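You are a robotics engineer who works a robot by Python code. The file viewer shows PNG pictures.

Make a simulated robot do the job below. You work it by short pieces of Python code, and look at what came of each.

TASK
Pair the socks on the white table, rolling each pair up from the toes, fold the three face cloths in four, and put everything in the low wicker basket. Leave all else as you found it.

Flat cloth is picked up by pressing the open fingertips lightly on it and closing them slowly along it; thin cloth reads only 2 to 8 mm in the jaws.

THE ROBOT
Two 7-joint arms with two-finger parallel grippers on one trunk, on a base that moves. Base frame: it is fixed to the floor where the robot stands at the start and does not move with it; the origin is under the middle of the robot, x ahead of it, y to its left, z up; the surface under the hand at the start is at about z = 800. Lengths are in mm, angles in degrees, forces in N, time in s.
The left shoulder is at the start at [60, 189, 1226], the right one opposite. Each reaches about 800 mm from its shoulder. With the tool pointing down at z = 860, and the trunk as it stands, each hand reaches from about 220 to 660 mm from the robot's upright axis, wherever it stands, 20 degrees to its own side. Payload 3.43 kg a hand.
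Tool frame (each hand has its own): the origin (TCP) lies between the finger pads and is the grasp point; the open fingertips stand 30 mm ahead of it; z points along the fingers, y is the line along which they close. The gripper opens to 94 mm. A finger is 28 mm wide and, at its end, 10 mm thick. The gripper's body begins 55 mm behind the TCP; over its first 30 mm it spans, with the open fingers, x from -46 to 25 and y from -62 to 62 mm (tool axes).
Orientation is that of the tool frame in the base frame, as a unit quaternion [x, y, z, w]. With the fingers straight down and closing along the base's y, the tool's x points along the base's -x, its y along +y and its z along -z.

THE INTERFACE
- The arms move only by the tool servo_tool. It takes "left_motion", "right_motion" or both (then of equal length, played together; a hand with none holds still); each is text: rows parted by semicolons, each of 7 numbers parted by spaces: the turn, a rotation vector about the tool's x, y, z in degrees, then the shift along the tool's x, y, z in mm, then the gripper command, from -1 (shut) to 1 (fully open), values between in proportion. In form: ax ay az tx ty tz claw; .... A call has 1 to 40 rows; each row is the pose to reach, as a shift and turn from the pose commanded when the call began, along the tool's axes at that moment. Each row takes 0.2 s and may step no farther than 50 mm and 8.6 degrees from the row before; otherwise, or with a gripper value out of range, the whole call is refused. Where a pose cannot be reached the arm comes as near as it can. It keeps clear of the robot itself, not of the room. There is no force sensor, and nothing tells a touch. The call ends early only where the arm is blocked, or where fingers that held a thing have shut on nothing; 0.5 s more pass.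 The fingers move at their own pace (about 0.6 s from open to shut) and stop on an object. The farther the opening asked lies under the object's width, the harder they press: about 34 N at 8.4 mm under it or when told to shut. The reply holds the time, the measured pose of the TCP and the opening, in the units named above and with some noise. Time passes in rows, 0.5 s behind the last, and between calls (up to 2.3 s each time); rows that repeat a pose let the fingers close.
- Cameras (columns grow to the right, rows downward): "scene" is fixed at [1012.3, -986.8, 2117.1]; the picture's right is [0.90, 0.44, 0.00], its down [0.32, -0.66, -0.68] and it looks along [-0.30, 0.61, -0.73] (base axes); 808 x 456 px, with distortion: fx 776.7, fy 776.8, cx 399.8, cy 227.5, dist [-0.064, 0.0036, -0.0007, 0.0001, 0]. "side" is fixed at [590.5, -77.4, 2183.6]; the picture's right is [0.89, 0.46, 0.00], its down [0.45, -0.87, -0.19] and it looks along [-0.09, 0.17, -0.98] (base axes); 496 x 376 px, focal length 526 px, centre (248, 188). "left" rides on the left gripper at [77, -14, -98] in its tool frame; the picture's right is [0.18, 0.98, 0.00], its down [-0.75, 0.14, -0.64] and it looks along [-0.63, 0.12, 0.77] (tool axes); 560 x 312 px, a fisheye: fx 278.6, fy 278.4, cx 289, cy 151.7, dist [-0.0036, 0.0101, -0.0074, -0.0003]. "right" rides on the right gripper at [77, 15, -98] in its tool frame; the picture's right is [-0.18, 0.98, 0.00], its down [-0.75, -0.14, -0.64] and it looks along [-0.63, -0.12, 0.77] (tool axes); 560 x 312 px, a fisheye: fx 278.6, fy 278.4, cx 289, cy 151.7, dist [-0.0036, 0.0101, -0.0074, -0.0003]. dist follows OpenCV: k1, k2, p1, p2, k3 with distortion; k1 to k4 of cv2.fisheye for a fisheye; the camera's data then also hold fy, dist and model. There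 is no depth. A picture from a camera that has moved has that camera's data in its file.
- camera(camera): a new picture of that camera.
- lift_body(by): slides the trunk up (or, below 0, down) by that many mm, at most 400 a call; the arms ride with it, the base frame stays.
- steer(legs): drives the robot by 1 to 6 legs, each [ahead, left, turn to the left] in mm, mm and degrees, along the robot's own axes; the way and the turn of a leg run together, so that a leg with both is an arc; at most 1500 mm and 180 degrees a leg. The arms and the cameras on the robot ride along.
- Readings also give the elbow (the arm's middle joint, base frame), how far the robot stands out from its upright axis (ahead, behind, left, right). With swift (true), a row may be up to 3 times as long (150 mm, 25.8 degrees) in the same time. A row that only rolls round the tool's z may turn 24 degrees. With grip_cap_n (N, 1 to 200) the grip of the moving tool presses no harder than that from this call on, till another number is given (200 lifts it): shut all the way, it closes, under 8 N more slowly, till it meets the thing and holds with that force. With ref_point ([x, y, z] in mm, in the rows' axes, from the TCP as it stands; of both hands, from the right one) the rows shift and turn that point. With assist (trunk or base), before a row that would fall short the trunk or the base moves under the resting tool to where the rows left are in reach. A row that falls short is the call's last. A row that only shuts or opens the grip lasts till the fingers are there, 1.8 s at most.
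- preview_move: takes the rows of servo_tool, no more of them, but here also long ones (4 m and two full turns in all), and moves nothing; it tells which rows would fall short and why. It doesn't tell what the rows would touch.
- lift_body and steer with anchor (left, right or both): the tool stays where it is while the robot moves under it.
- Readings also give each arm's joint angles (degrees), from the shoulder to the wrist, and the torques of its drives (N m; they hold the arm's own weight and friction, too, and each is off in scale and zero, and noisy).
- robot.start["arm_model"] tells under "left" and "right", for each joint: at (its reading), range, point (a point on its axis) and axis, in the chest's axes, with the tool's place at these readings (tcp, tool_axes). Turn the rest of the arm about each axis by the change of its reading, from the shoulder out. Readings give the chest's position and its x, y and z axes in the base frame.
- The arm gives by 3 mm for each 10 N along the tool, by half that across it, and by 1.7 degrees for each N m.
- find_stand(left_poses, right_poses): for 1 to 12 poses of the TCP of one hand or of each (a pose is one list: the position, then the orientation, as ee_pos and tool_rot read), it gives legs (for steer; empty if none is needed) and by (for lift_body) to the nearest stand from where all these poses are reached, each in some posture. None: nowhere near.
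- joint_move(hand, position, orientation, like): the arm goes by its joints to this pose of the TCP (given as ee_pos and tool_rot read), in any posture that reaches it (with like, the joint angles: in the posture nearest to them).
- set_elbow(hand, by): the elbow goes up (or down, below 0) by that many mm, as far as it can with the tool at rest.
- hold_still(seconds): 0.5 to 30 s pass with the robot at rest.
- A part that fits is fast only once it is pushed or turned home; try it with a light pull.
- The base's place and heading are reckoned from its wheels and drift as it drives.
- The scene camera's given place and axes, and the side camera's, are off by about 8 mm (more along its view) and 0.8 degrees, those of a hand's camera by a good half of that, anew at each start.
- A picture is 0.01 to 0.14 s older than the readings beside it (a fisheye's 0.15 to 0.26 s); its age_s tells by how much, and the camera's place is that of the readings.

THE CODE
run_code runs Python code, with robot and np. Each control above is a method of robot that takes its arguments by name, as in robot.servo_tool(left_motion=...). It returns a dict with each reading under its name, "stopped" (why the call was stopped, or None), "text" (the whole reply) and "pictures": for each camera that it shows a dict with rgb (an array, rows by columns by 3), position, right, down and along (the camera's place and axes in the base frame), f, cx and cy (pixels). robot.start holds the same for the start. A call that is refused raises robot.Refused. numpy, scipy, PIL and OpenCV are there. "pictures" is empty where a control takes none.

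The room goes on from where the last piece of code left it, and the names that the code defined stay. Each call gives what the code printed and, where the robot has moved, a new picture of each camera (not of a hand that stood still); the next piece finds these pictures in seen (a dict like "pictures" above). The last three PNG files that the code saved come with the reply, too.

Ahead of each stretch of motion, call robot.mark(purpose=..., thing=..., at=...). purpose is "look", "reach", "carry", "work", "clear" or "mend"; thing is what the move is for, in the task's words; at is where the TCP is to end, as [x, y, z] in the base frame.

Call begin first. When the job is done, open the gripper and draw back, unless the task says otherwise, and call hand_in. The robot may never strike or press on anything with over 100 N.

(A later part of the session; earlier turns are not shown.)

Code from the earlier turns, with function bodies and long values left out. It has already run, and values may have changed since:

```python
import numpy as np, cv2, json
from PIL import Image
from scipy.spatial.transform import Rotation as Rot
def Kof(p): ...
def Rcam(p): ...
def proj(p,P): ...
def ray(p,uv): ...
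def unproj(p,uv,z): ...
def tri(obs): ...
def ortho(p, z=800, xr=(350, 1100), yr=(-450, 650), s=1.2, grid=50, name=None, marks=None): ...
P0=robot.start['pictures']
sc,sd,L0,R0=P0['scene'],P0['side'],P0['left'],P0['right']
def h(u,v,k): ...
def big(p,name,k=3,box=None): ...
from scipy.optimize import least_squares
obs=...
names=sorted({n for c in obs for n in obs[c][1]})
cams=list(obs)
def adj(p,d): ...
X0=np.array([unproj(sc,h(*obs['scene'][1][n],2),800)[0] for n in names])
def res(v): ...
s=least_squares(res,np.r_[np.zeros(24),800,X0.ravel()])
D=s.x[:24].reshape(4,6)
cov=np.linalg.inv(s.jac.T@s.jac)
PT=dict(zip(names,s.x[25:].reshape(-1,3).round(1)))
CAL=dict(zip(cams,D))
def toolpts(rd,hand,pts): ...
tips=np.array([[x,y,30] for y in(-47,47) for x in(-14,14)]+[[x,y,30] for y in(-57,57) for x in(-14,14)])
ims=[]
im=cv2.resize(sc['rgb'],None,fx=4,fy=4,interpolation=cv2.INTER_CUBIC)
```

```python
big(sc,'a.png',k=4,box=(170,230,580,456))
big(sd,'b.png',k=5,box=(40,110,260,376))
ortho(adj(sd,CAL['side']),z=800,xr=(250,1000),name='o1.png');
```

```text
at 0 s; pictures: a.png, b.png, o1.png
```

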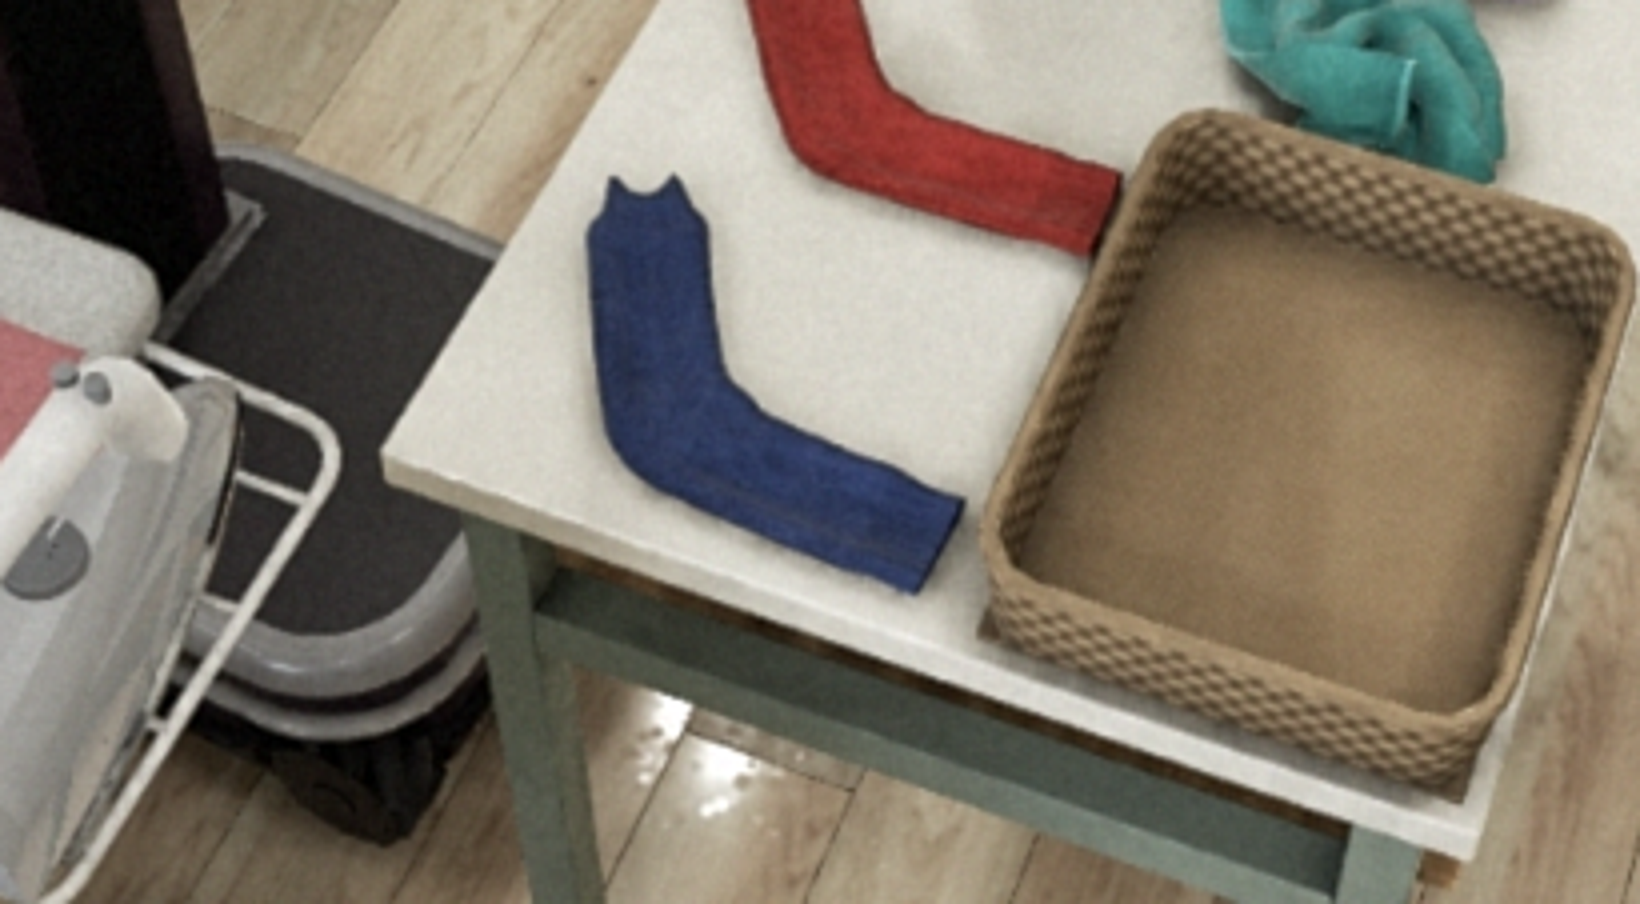

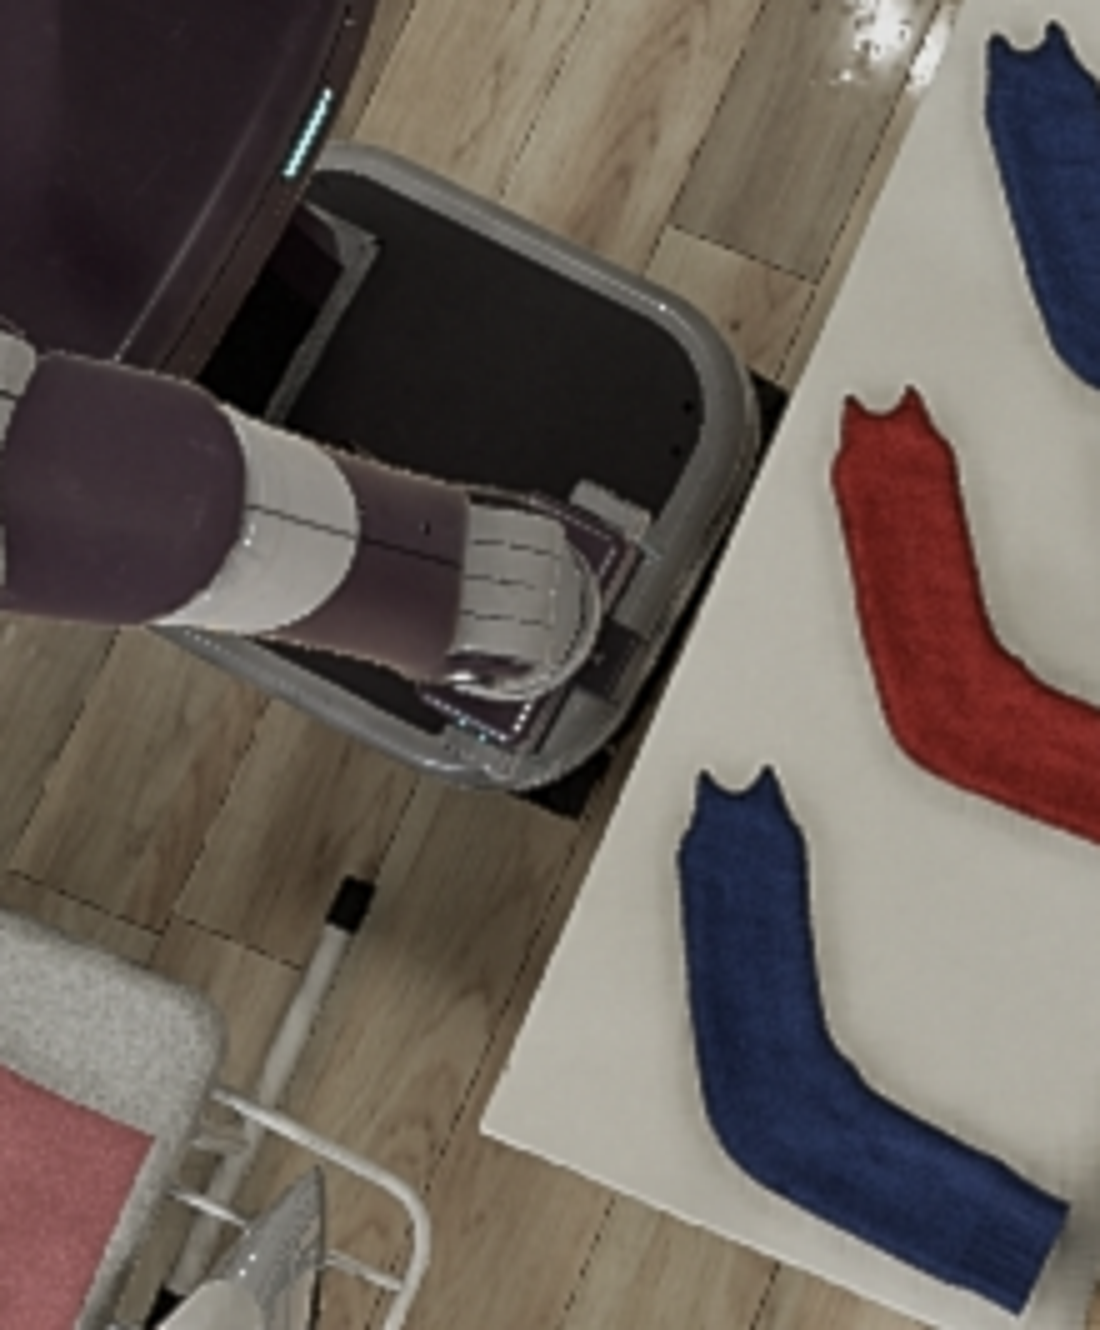

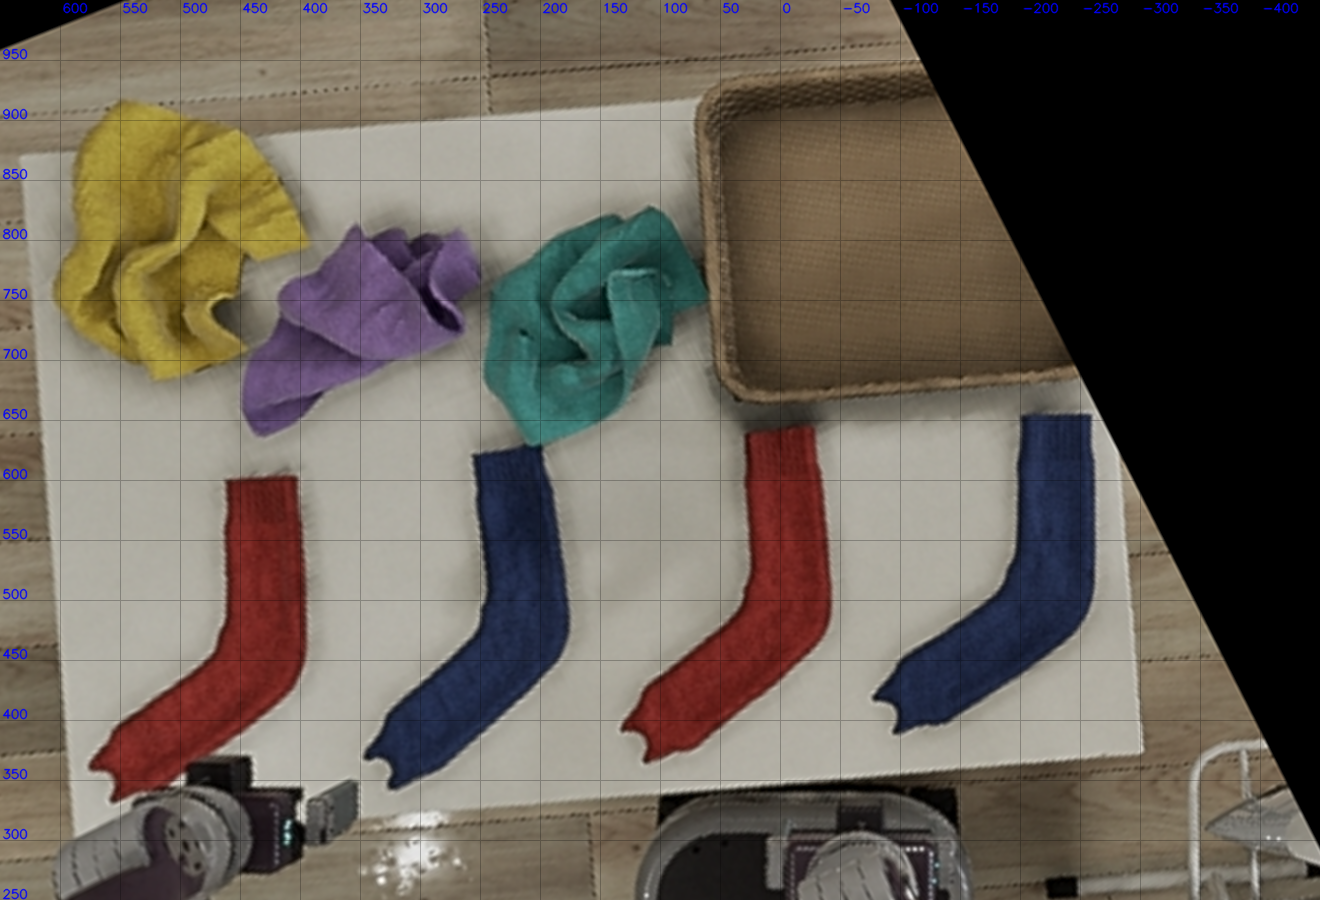

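```python
def C(p,name): return adj(p,CAL[name])
scC,sdC,LC,RC=[C(P0[k],k) for k in ['scene','side','left','right']]
def a4(u,v): return (170+(u+.5)/4-.5,230+(v+.5)/4-.5)
def b5(u,v): return (40+(u+.5)/5-.5,110+(v+.5)/5-.5)
print('column foot corner',tri([(scC,a4(263,210)),(sdC,b5(380,240))]))
print('basket rim near-left',tri([(scC,a4(1195,117)),(sdC,h(912,803,3))]))
print('basket rim far-left',tri([(scC,a4(1620,250)),(sdC,h(1180,915,3))]))
print('iron tip',tri([(scC,a4(228,382)),(sdC,b5(318,1168)),(RC,h(225,280,3))]))
for z in (865,875,885): print(z,unproj(scC,[a4(1195,117),a4(1620,250),a4(1480,718),a4(995,560)],z).round())
print('basket foot',unproj(scC,[a4(978,637),a4(1462,800)],798).round())
print('wheel',unproj(scC,[a4(385,845)],0).round(), unproj(sdC,[b5(580,820),b5(787,392)],150).round())
print('leg foot',unproj(RC,[h(745,15,3),h(730,2,3)],0).round())
for z in(300,350,400): print(z,unproj(sdC,[b5(500,190),b5(720,520),b5(300,705)],z).round())
AM=robot.start['arm_model']
def fk(hand,q,full=False):
    m=AM[hand]; R=np.eye(3); t=np.zeros(3); pts=[]
    for i in range(7):
        a=np.array(m['axis'][i]); p=np.array(m['point'][i]); pts.append(R@p+t)
        Ri=Rot.from_rotvec(a/np.linalg.norm(a)*np.radians(q[i]-m['at'][i])).as_matrix()
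        t=t+R@(p-Ri@p); R=R@Ri
    P=R@np.array(m['tcp'])+t; Rt=R@np.array(m['tool_axes']).T
    return (P,Rt,pts) if full else (P,Rt)
for hd in AM:
    pts=np.array(AM[hd]['point']); print(hd,[round(np.linalg.norm(pts[j]-pts[i]),1) for i,j in((1,2),(2,3),(3,5))])
    print(fk(hd,[0,0,0,0,0,0,0],True))
```

```text
column foot corner (array([-99.4, 135.1, 245.1]), [2.2, 2.2])
basket rim near-left (array([673.4,  35.3, 863.9]), [1.5, 1.5])
basket rim far-left (array([904.4,  52.1, 861.1]), [1.7, 1.7])
iron tip (array([ 322. , -339.3,  865.9]), [5.9, 2.6, 5.6])
865 [[ 675.   35.  865.]
 [ 906.   50.  865.]
 [ 932. -239.  865.]
 [ 698. -261.  865.]]
875 [[ 678.   27.  875.]
 [ 907.   42.  875.]
 [ 933. -245.  875.]
 [ 701. -267.  875.]]
885 [[ 680.   19.  885.]
 [ 908.   33.  885.]
 [ 934. -252.  885.]
 [ 703. -273.  885.]]
basket foot [[ 693. -266.  798.]
 [ 935. -244.  798.]]
wheel [[ 180. -183.    0.]] [[ 228. -180.  150.]
 [ 214.  183.  150.]]
leg foot [[ 406. -241.    0.]
 [ 383. -256.    0.]]
300 [[ -17.  203.  300.]
 [ 243.   59.  300.]
 [  39. -191.  300.]]
350 [[  -1.  195.  350.]
 [ 252.   56.  350.]
 [  54. -188.  350.]]
400 [[  15.  188.  400.]
 [ 261.   52.  400.]
 [  69. -184.  400.]]
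left [np.float64(158.7), np.float64(162.6), np.float64(272.7)]
(array([ 57.17013344, 187.10271461, 793.62223828]), array([[ 1.00001306e+00,  3.18292779e-05, -1.46191427e-03],
       [-3.70856298e-05,  1.00000112e+00, -8.12698165e-04],
       [ 1.46068581e-03,  8.05086006e-04,  1.00001193e+00]]), [array([ 58.5, 187.9, -99.4]), array([ 58.30193607, 187.82812675,   0.60002802]), array([ 58.06458013, 187.66799615, 159.34818713]), array([ 92.53543622, 187.57095092, 318.21064545]), array([ 57.79339512, 187.43282748, 404.69799425]), array([ 57.44513297, 187.29200186, 588.61946902]), array([ 57.35613354, 187.30444643, 658.62055418])])
right [np.float64(158.8), np.float64(162.6), np.float64(272.7)]
(array([  57.33484896, -190.58202824,  793.4001334 ]), array([[ 1.00001427e+00,  1.08212867e-04, -1.32827664e-03],
       [-1.23777300e-04,  1.00000432e+00, -9.32779292e-04],
       [ 1.33220833e-03,  9.40861655e-04,  1.00001637e+00]]), [array([  58.5, -189.8,  -99.7]), array([  58.30071891, -189.87637093,    0.30002227]), array([  58.09090617, -189.99364311,  159.09193714]), array([  92.58772626, -190.1713726 ,  317.95234068]), array([  57.81237689, -190.27691203,  404.48854084]), array([  57.58453809, -190.33294381,  588.39687385]), array([  57.49860898, -190.49157789,  658.39785564])])
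at 0 s; pictures: none, as the robot has not moved
```

```python
from scipy.interpolate import PchipInterpolator
from scipy.spatial.transform import Slerp
ZT=798.0
def hd(a): return np.array([np.cos(np.radians(a)),np.sin(np.radians(a)),0.])
UP=np.array([0,0,1.])
def ori(yaw,tilt=0,tdir=0):
    R=Rot.from_euler('z',yaw,degrees=True)*Rot.from_quat([0,1,0,0])
    return Rot.from_rotvec(np.cross(-UP,hd(tdir))*np.radians(tilt))*R
def fkfast(hand,q):
    m=AM[hand]; R=np.eye(3); t=np.zeros(3); ax=[]; pt=[]
    for i in range(7):
        a=np.array(m['axis'][i]); a=a/np.linalg.norm(a); p=np.array(m['point'][i]); ax.append(R@a); pt.append(R@p+t)
        Ri=cv2.Rodrigues(a*np.radians(q[i]-m['at'][i]))[0]; t=t+R@(p-Ri@p); R=R@Ri
    P=R@np.array(m['tcp'])+t; Rt=R@np.array(m['tool_axes']).T
    ax=np.array(ax); pt=np.array(pt)
    J=np.vstack([np.cross(ax,P-pt).T,ax.T*200])
    return P,Rt,J,pt
def ik(hand,P,R,chest,q0,it=60,head=0):
    rg=np.array(AM[hand]['range']); q=np.array(q0,float); Rb=Rot.from_euler('z',-head,degrees=True)
    P=Rb.apply(np.array(P,float)-chest); Rm=(Rb*R).as_matrix()
    for k in range(it):
        p,r,J,_=fkfast(hand,q); e=np.r_[P-p,200*cv2.Rodrigues(Rm@r.T)[0].ravel()]
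        if np.linalg.norm(e)<.3: break
        w=np.ones(7)
        for _ in range(3):
            Jw=J*w; dq=np.degrees(Jw.T@np.linalg.solve(Jw@Jw.T+25*np.eye(6),e))*w
            bad=((q<=rg[:,0]+2.01)&(dq<0))|((q>=rg[:,1]-2.01)&(dq>0))
            if not bad.any(): break
            w[bad]=0
        dq*=min(1,15/(np.abs(dq).max()+1e-9)); q=np.clip(q+dq,rg[:,0]+2,rg[:,1]-2)
    return q,np.linalg.norm(e)
Q0={k:robot.start[k+'_joint angles'] for k in('left','right')}
T=[('right',(628,-228),90),('left',(425,-112),33),('right',(597,224),97),('left',(377,313),40),('right',(616,0),92),('left',(400,97),38),('right',(575,431),90),('left',(367,540),35)]
for st in [(100,150,1225),(140,200,1225),(140,200,1170),(170,200,1225),(170,220,1180),(200,200,1225)]:
    out=[]
    for hn,p,yaw in T:
        q,e=ik(hn,(*p,828),ori(yaw),np.array(st,float),Q0[hn]); q2,e2=ik(hn,(*p,920),ori(yaw),np.array(st,float),q); out.append((round(e),round(e2),round(q[5])))
    print(st,out)
qq=lambda R:list(R.as_quat())
print(robot.find_stand(left_poses=[[*p,828,*qq(ori(y))] for hn,p,y in T if hn=='left'],right_poses=[[*p,828,*qq(ori(y))] for hn,p,y in T if hn=='right'])['text'])
```

```text
(100, 150, 1225) [(0, 0, 37), (0, 0, 41), (0, 0, 39), (0, 0, -17), (0, 0, 26), (0, 0, 0), (54, 46, 53), (0, 0, -6)]
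(140, 200, 1225) [(0, 0, 33), (0, 0, 51), (0, 0, 25), (0, 0, -23), (0, 0, 18), (0, 0, 5), (8, 5, 53), (0, 0, -17)]
(140, 200, 1170) [(0, 0, 35), (0, 1, 50), (0, 0, 27), (0, 0, -18), (0, 0, 21), (0, 0, 5), (5, 11, 53), (0, 0, -13)]
(170, 200, 1225) [(0, 0, 27), (0, 0, 46), (0, 0, 20), (0, 0, -29), (0, 0, 12), (0, 0, 4), (0, 0, 50), (0, 0, -21)]
(170, 220, 1180) [(0, 0, 31), (0, 5, 52), (0, 0, 20), (0, 0, -21), (0, 0, 15), (0, 0, 5), (0, 0, 44), (0, 0, -21)]
(200, 200, 1225) [(0, 0, 22), (0, 0, 42), (0, 0, 15), (0, 0, -34), (0, 0, 7), (0, 0, 2), (0, 0, 43), (0, 0, -25)]
legs: None
by: None
at 0 s; pictures: scene, side
```

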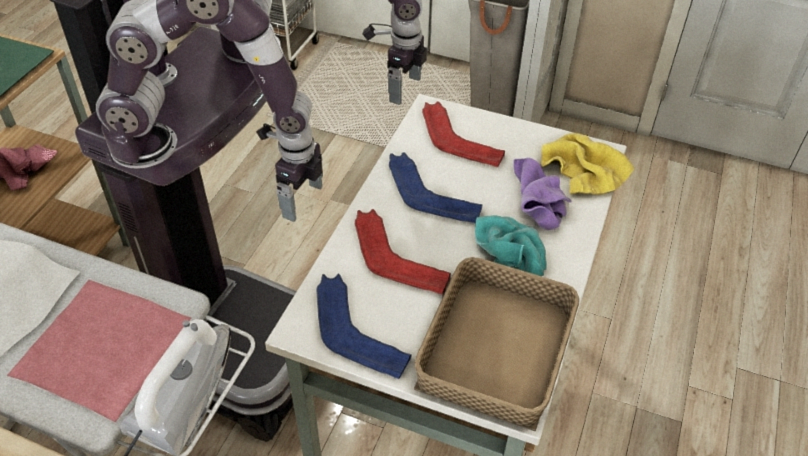

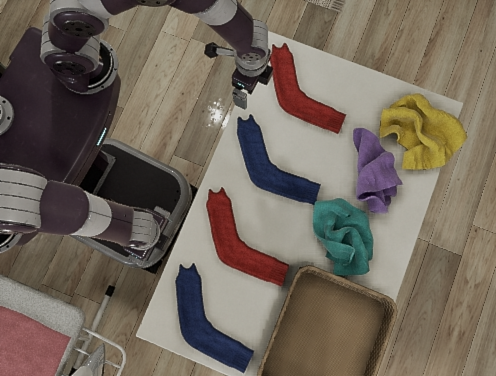

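```python
S={'rd':robot.start,'cmd':{},'w':{'left':94.,'right':94.}}
def meas(hn,rd=None):
    rd=rd or S['rd']; return np.array(rd[hn+'_ee_pos'],float),Rot.from_quat(rd[hn+'_tool_rot'])
def sync(hands=('left','right')):
    for hn in hands: S['cmd'][hn]=meas(hn)
sync()
def report(r,full=False):
    print('t',r['t'],'stopped:',r['stopped'],'base',r['robot x, y, heading'],'chest z',r['chest position'][2])
    for hn in('left','right'):
        p,R=meas(hn,r); cp,cR=S['cmd'][hn]
        print(' ',hn,p,'dev',(p-cp).round(1),round(np.degrees((R*cR.inv()).magnitude()),1),'w',r[hn+'_width'],'q',np.round(r[hn+'_joint angles']).astype(int).tolist(),'tq',r[hn+'_joint torques'][:4])
    if full or r['stopped']: print(r['text'])
def W(p=None,R=None,w=None,n=None): return dict(p=p,R=R,w=w,n=n)
def plan(paths,v=38.,va=7.):
    hands=list(paths); K=max(len(paths[k]) for k in hands); key={}
    for hn in hands:
        p,R=S['cmd'][hn]; w=S['w'][hn]; ks=[(p,R,w,None)]
        for a in list(paths[hn])+[W()]*(K-len(paths[hn])):
            p=p if a['p'] is None else np.array(a['p'],float); R=R if a['R'] is None else a['R']; w=w if a['w'] is None else a['w']; ks.append((p,R,w,a['n']))
        key[hn]=ks
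    N=[]
    for i in range(K):
        n=1
        for hn in hands:
            a,b=key[hn][i],key[hn][i+1]
            n=max(n,np.linalg.norm(b[0]-a[0])/v,np.degrees((b[1]*a[1].inv()).magnitude())/va,b[3] or 0)
        N.append(int(np.ceil(n-1e-6)))
    while True:
        t=np.r_[0,np.cumsum(N)]; tt=np.arange(0,t[-1]+1); out={}; bad=set()
        for hn in hands:
            ks=key[hn]; P=PchipInterpolator(t,np.array([k[0] for k in ks]))(tt)
            Rs=Slerp(t,Rot.from_quat([k[1].as_quat() for k in ks]))(tt); w=np.interp(tt,t,[k[2] for k in ks])
            dp=np.linalg.norm(np.diff(P,axis=0),axis=1); da=np.degrees((Rs[1:]*Rs[:-1].inv()).magnitude())
            for j in np.where((dp>48)|(da>8.2))[0]: bad.add(int(np.searchsorted(t,j,side='right')-1))
            out[hn]=[(P[j],Rs[j],w[j]) for j in range(1,len(tt))]
        if not bad: return out
        for b in bad: N[b]+=1
def rowtext(hn,rows):
    p0,R0_=S['cmd'][hn]; s=[]
    for p,R,w in rows:
        s.append(' '.join('%.3f'%x for x in [*(R0_.inv()*R).as_rotvec(degrees=True),*R0_.inv().apply(p-p0),np.clip(w/47-1,-1,1)]))
    return '; '.join(s)
def pv(L=None,R=None,v=38.,va=7.):
    paths={k:x for k,x in(('left',L),('right',R)) if x}; rows=plan(paths,v,va); n=len(next(iter(rows.values())))
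    idx=np.unique(np.linspace(0,n-1,min(n,40)).round().astype(int))
    r=robot.preview_move(**{hn+'_motion':rowtext(hn,[rows[hn][i] for i in idx]) for hn in rows}); print(n,'rows:',r['text']); return r
def go(L=None,R=None,v=38.,va=7.,quiet=False,**kw):
    paths={k:x for k,x in(('left',L),('right',R)) if x}; rows=plan(paths,v,va); n=len(next(iter(rows.values())))
    for a in range(0,n,40):
        r=robot.servo_tool(**{hn+'_motion':rowtext(hn,rows[hn][a:a+40]) for hn in rows},**kw); S['rd']=r
        for hn in rows:
            p,R_,w=rows[hn][a:a+40][-1]; S['cmd'][hn]=(p,R_); S['w'][hn]=w
        if r['stopped']:
            report(r); sync(list(rows)); raise RuntimeError('stopped: '+str(r['stopped']))
    if not quiet: report(r)
    return r
def drive(legs,**kw):
    r=robot.steer(legs=legs,**kw); S['rd']=r; sync(); report(r); return r
def mark(p,t,at): robot.mark(purpose=p,thing=t,at=[float(x) for x in at])
mark('reach','blue sock',[628,-228,828])
r=drive([[130,67,0]]); print(r['text'])
```

```text
t 1.8 stopped: None base [126.5, 68.4, 0.3] chest z 1225.2
  left [ 501.7  416.3 1024.2] dev [0. 0. 0.] 0.0 w 94.0 q [27, 24, 20, 110, 0, 26, -27] tq [-0.86, -12.92, -6.75, -2.59]
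  right [ 475.    -1.6 1013.1] dev [0. 0. 0.] 0.0 w 94.0 q [-22, 19, 25, 117, 0, 18, 22] tq [0.2, -10.3, -6.25, -2.41]
t: 1.8
left_ee_pos: [501.7, 416.3, 1024.2]
left_tool_rot: [0.0, 1.0, -0.002, -0.005]
left_width: 94.0
left_joint angles: [26.8, 24.4, 19.8, 110.0, -0.2, 26.3, -26.8]
left_joint torques: [-0.86, -12.92, -6.75, -2.59, 0.02, -0.13, -0.03]
left_elbow: [368.0, 347.9, 1459.9]
right_ee_pos: [475.0, -1.6, 1013.1]
right_tool_rot: [0.0, 1.0, -0.001, 0.0]
right_width: 94.0
right_joint angles: [-22.4, 19.0, 25.4, 117.2, 0.0, 18.4, 22.5]
right_joint torques: [0.2, -10.3, -6.25, -2.41, -0.22, 0.12, 0.09]
right_elbow: [361.9, -49.1, 1465.0]
trunk travel left (down, up): [-797.0, 193.0]
robot x, y, heading: [126.5, 68.4, 0.3]
stands out: [430.0, 260.0, 410.0, 270.0]
chest position: [132.2, 70.0, 1225.2]
chest axes: [[1.0, 0.0017, -0.0028], [-0.0017, 1.0, -0.0017], [0.0028, 0.0017, 1.0]]
at 2 s; pictures: scene, right, left, side
```

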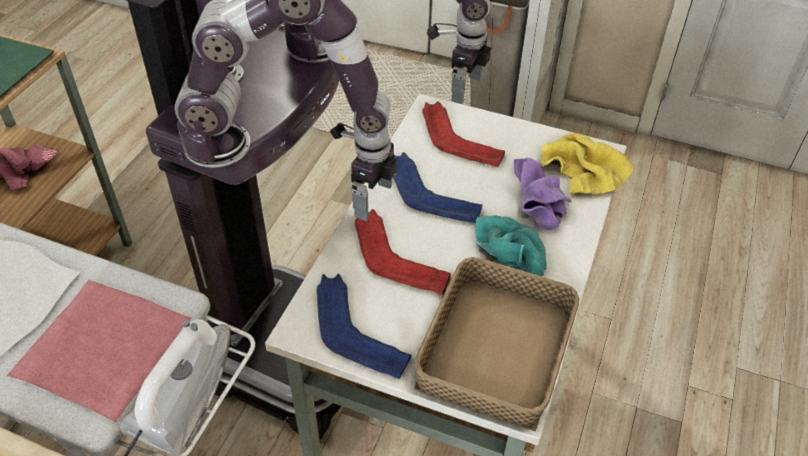

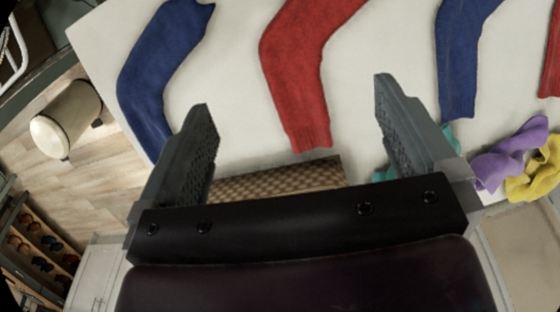

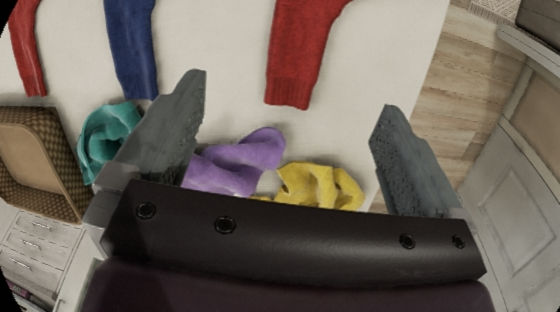

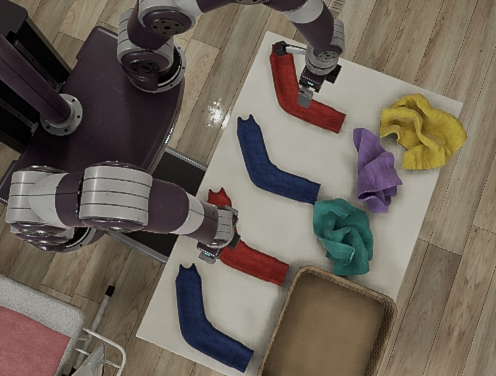

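```python
P1=dict(seen)
XR=(250,1000); YR=(-350,700)
def omap(p,z=802,s=1): return ortho(p,z=z,xr=XR,yr=YR,s=s,grid=0)
def px2w(rc,s=1): rc=np.atleast_2d(rc); return np.c_[XR[1]-(rc[:,0]+.5)/s,YR[1]-(rc[:,1]+.5)/s]
HUE={'red':(170,8),'blue':(105,122),'teal':(75,98),'purple':(125,150),'yellow':(19,34)}
def cmask(im,c,smin=None):
    hsv=cv2.cvtColor(im,cv2.COLOR_RGB2HSV); a,b=HUE[c]; H=hsv[...,0]
    m=((H>=a)|(H<=b)) if a>b else ((H>=a)&(H<=b))
    m&=hsv[...,1]>(smin or {'red':120,'blue':70,'teal':70,'purple':50,'yellow':125}[c])
    return cv2.morphologyEx(m.astype(np.uint8),cv2.MORPH_OPEN,np.ones((3,3),np.uint8))
def blob(m,at):
    n,lab,st,cen=cv2.connectedComponentsWithStats(m); c=px2w(cen[:,::-1]); ok=[i for i in range(1,n) if st[i,4]>1500]
    i=min(ok,key=lambda i:np.linalg.norm(c[i]-at)); return px2w(np.argwhere(lab==i))
om=omap(sdC)
socks={n:blob(cmask(om,c),at) for n,c,at in[('RA','red',(470,460)),('BA','blue',(480,240)),('RB','red',(500,20)),('BB','blue',(520,-200))]}
fr={}
for n,p in socks.items():
    c=p.mean(0); u=np.linalg.svd(p-c,full_matrices=False)[2][0]; u*=np.sign(u[0]); fr[n]=(c,np.degrees(np.arctan2(u[1],u[0]))); print(n,len(p),c.round(1),round(fr[n][1],1))
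def rot2(a): a=np.radians(a); return np.array([[np.cos(a),-np.sin(a)],[np.sin(a),np.cos(a)]])
def xf(a,b,p): return fr[b][0]+rot2(fr[b][1]-fr[a][1])@(np.array(p[:2])-fr[a][0])
# centre line of BB
p=socks['BB']; toe=(PT['BBtl']+PT['BBtr'])[:2]/2
for s_ in range(10,140,20):
    u=hd(-57)[:2]; v=hd(33)[:2]; k=p[np.abs((p-toe)@u-s_)<2]; t=(k-toe)@v; print(s_,(toe+u*s_+v*(t.min()+t.max())/2).round(),round(t.max()-t.min()))
for x in range(510,660,20):
    k=p[np.abs(p[:,0]-x)<2]; print(x,round((k[:,1].min()+k[:,1].max())/2),round(np.ptp(k[:,1])))
gT=toe+hd(-57)[:2]*38; gC=np.array([622.,-228.])
print(gT,gC,xf('BB','BA',gT),xf('BB','BA',gC))
pv(L=[W((450,60,950),ori(20),70),W((*gT,870),ori(33),45),W((*gT,828))],R=[W((590,-190,950),ori(65),70),W((*gC,870),ori(90),45),W((*gC,828))]);
```

```text
RA 19424 [460.5 459. ] -27.1
BA 18803 [480.8 239.8] -21.3
RB 19687 [498.6  21.6] -23.8
BB 18914 [ 513.5 -197.2] -28.9
10 [409. -94.] 38
30 [ 420. -111.] 52
50 [ 430. -128.] 61
70 [ 441. -145.] 60
90 [ 452. -162.] 61
110 [ 463. -178.] 62
130 [ 475. -194.] 62
510 -222 75
530 -227 67
550 -230 61
570 -230 60
590 -230 60
610 -230 60
630 -230 55
650 -230 55
[ 424.14628333 -117.61948158] [ 622. -228.] [381.76120088 306.86123807] [592.47770966 223.62359652]
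18 rows: every row is in reach
at 2 s; pictures: scene, side
```

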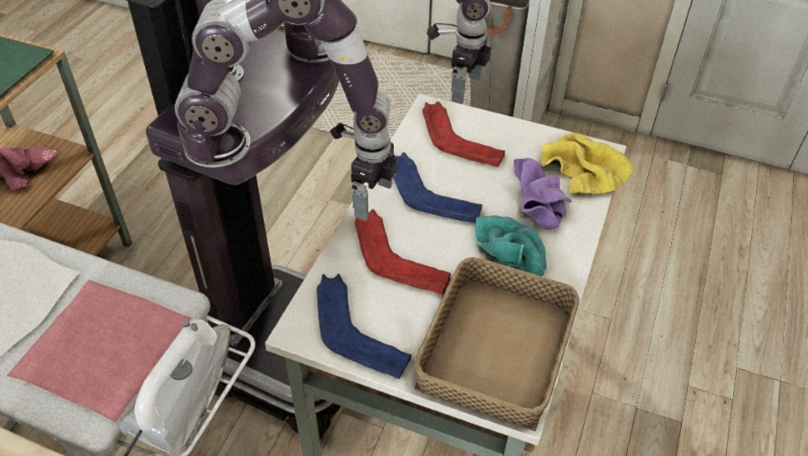

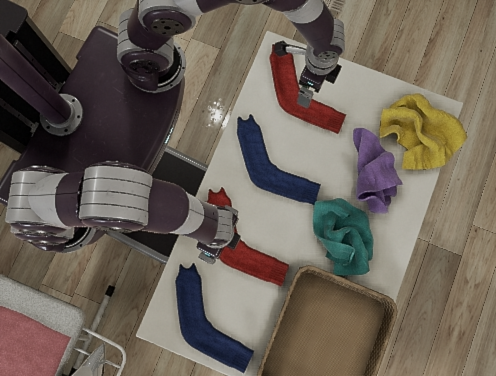

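```python
gC=np.array([622.,-230.])
mark('reach','blue sock',[*gC,828])
go(L=[W((450,60,950),ori(20),70),W((*gT,860),ori(33),45)],R=[W((590,-190,950),ori(65),70),W((*gC,860),ori(90),45)]);
```

```text
t 6.2 stopped: None base [126.5, 68.3, 0.3] chest z 1224.9
  left [ 422.6 -119.4  860.7] dev [-1.5 -1.8  0.7] 0.2 w 44.9 q [-58, 60, 20, 77, 0, 24, 91] tq [-1.16, -16.8, -8.12, -2.63]
  right [ 620.3 -231.8  860.9] dev [-1.7 -1.8  0.9] 0.2 w 44.4 q [14, 60, 20, 76, 0, 24, -104] tq [0.29, -15.3, -8.04, -3.24]
at 6 s; pictures: scene, right, left, side
```

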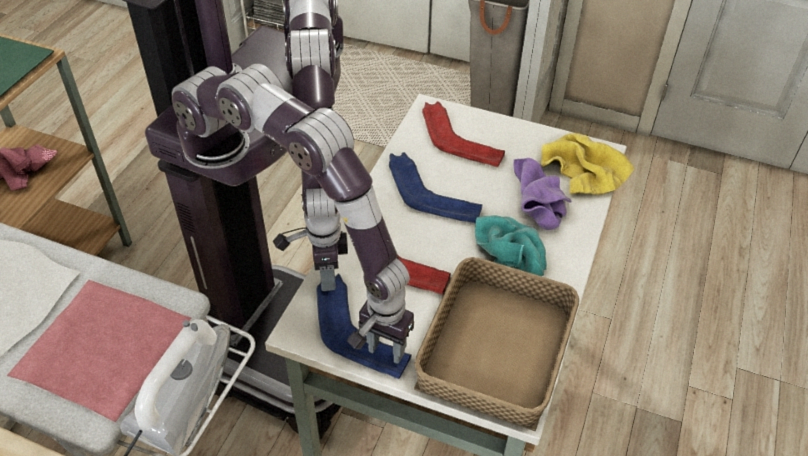

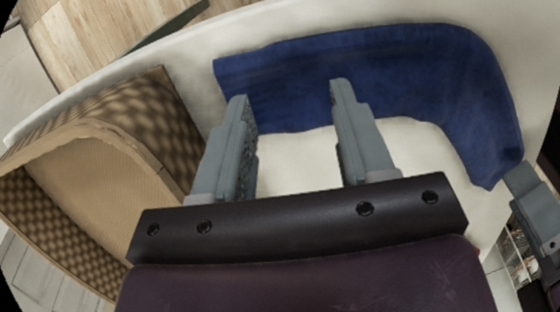

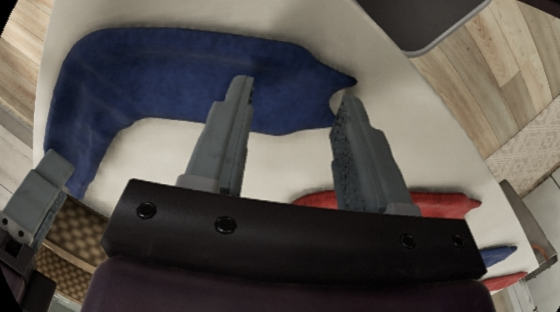

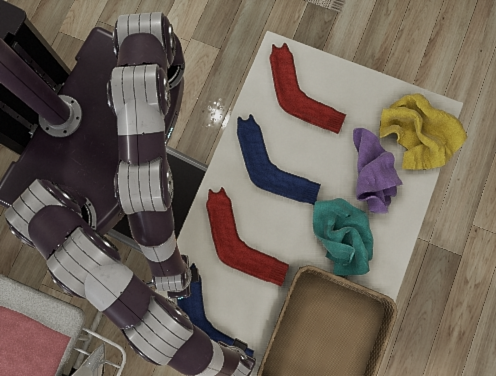

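```python
P2=dict(seen); sync()
def foot(hn,w=None):
    p,R=meas(hn); w=S['rd'][hn+'_width'] if w is None else w
    return [p+R.apply([x,s*(w/2+d),30]) for x in(-14,14) for s in(-1,1) for d in(0,10)]
mk=foot('left')+foot('right')
a=ortho(P2['left'],z=801,xr=(350,700),yr=(-320,0),s=2.2,marks=mk); b=ortho(P2['right'],z=801,xr=(350,700),yr=(-320,0),s=2.2,marks=mk)
Image.fromarray(np.hstack([a,b])).save('a.png')
def two(name='b.png',k=2.5,P=None):
    P=P or seen; Image.fromarray(np.vstack([cv2.resize(P[c]['rgb'][:230],None,fx=k,fy=k,interpolation=cv2.INTER_CUBIC) for c in('left','right') if c in P])).save(name)
two()
```

```text
at 6 s; pictures: a.png, b.png
```

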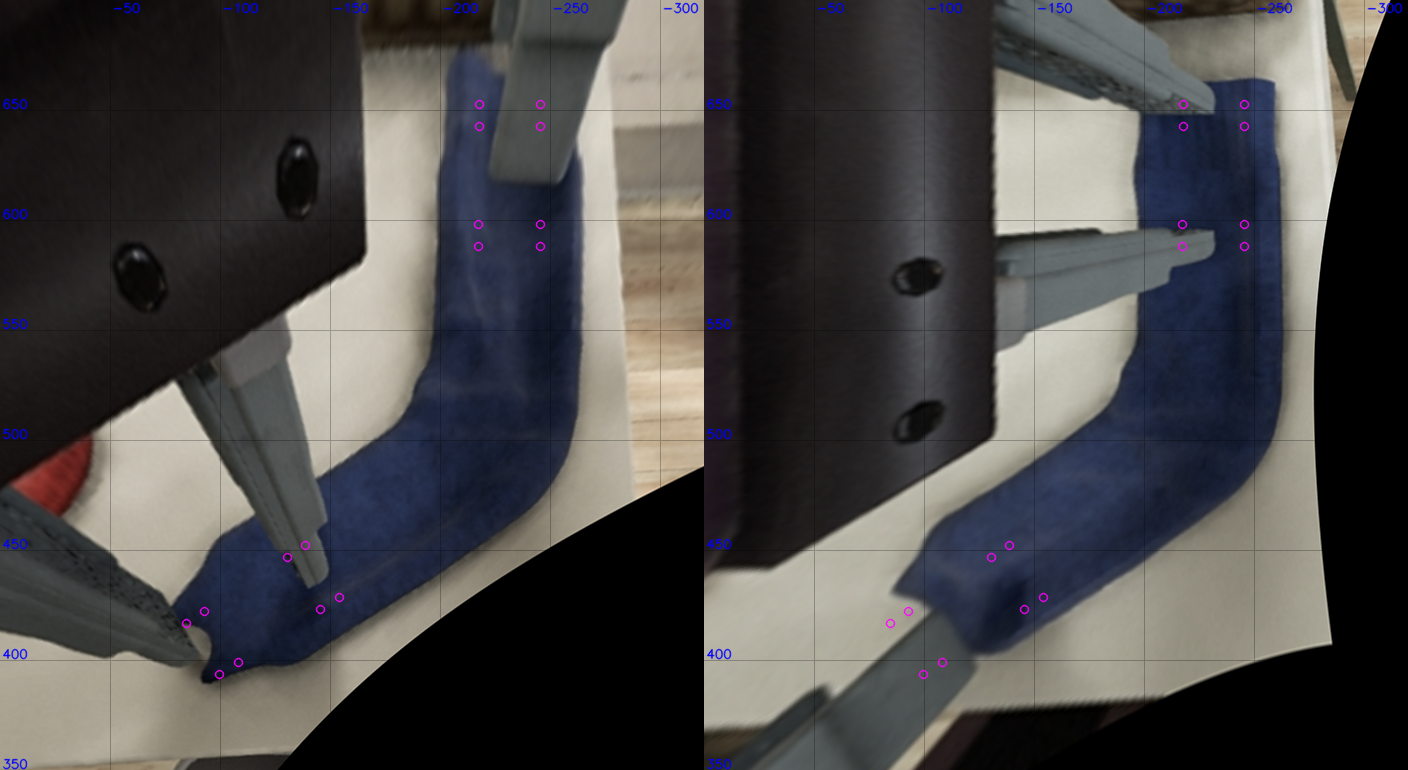

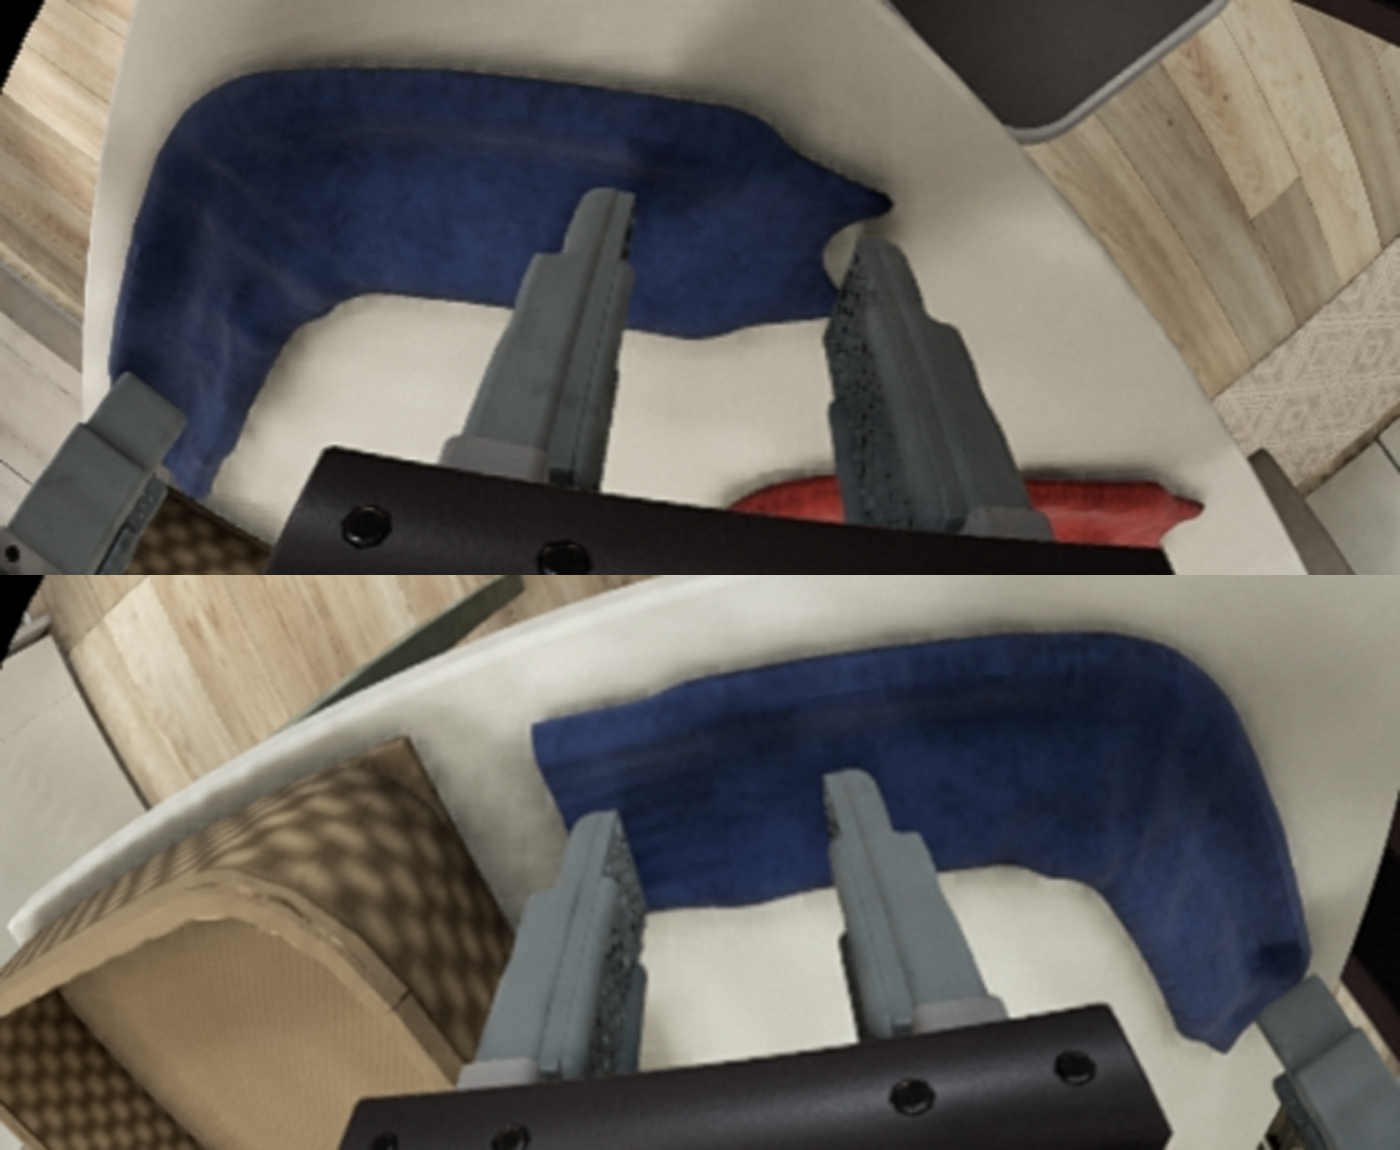

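```python
gT=np.array([422.6,-119.4])+hd(-57)[:2]*8; gC=np.array([623.,-231.])
go(L=[W((*gT,842),ori(33),n=2),W((*gT,830),n=3)],R=[W((*gC,842),ori(90),n=2),W((*gC,830),n=3)]);
```

```text
t 7.4 stopped: None base [126.4, 68.4, 0.3] chest z 1225.4
  left [ 425.7 -126.1  830.9] dev [-1.3  0.   0.9] 0.2 w 44.9 q [-58, 66, 18, 71, 0, 24, 91] tq [-1.86, -16.44, -7.89, -2.79]
  right [ 623.1 -231.1  835.8] dev [ 0.1 -0.1  5.8] 0.4 w 44.4 q [14, 65, 20, 72, 0, 24, -104] tq [0.57, -9.05, -4.7, -2.27]
at 7 s; pictures: scene, right, left, side
```

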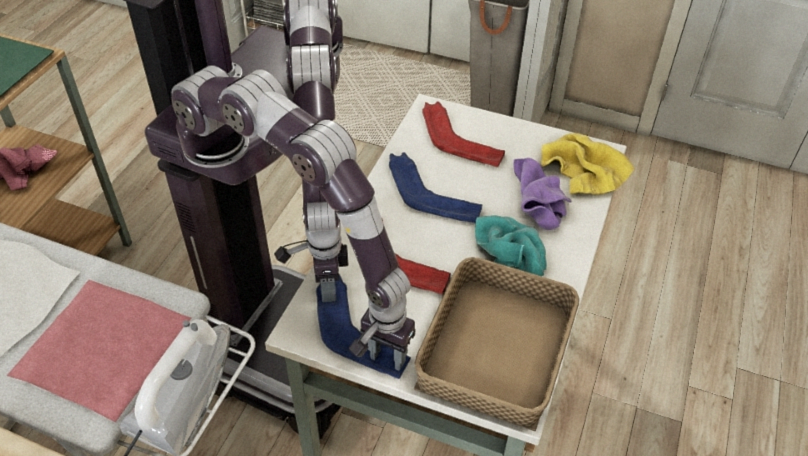

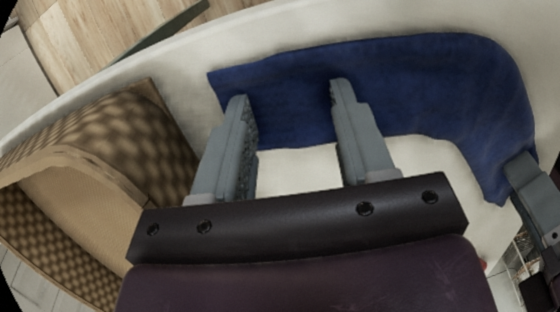

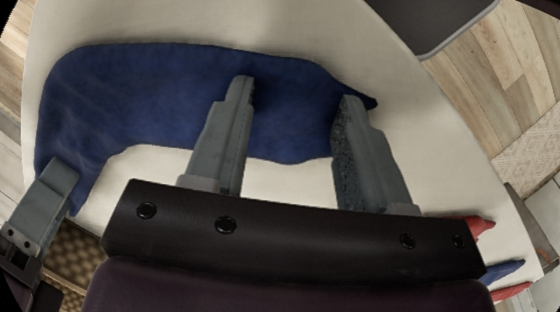

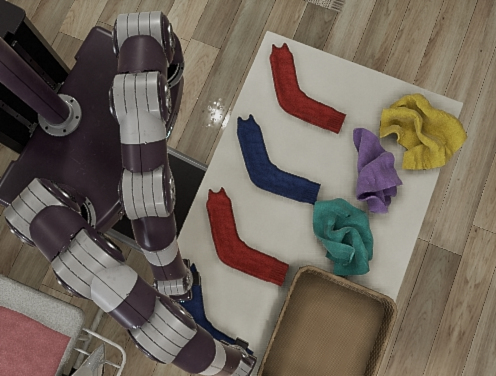

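```python
uT=hd(-57)[:2]
gT2=gT+uT*17; gC2=gC+np.array([-17,0])
mark('work','blue sock',[*gC2,835])
go(L=[W((*gT,829.5),n=1),W((*gT2,829.5),w=0,n=7),W(n=2)],R=[W((*gC,834.5),n=1),W((*gC2,834.5),w=0,n=7),W(n=2)]);
mark('carry','blue sock',[*gC2,930])
go(L=[W((*(gT2+[0,10]),880)),W((*(gT2+[0,50]),925))],R=[W((*(gC2+[0,10]),884)),W((*(gC2+[0,50]),929))],v=25);
two()
```

```text
t 10.0 stopped: None base [126.5, 68.4, 0.3] chest z 1225.3
  left [ 436.  -140.   830.2] dev [-0.2  0.4  0.7] 0.2 w 4.1 q [-58, 69, 16, 67, 0, 28, 91] tq [-1.3, -16.59, -8.05, -3.32]
  right [ 607.  -231.7  836.1] dev [ 1.  -0.7  1.6] 0.5 w 3.8 q [15, 62, 22, 76, 0, 20, -106] tq [0.81, -12.46, -5.62, -1.93]
t 11.7 stopped: None base [126.5, 68.4, 0.3] chest z 1225.0
  left [435.5 -90.3 926.2] dev [-0.7  0.1  1.2] 0.2 w 4.1 q [-55, 47, 21, 86, 0, 26, 88] tq [-1.36, -15.24, -8.35, -3.04]
  right [ 605.7 -180.9  929.1] dev [-0.3  0.1  0.1] 0.4 w 3.8 q [8, 45, 22, 87, 0, 25, -99] tq [0.55, -14.07, -8.17, -3.54]
at 12 s; pictures: scene, right, left, side, b.png
```

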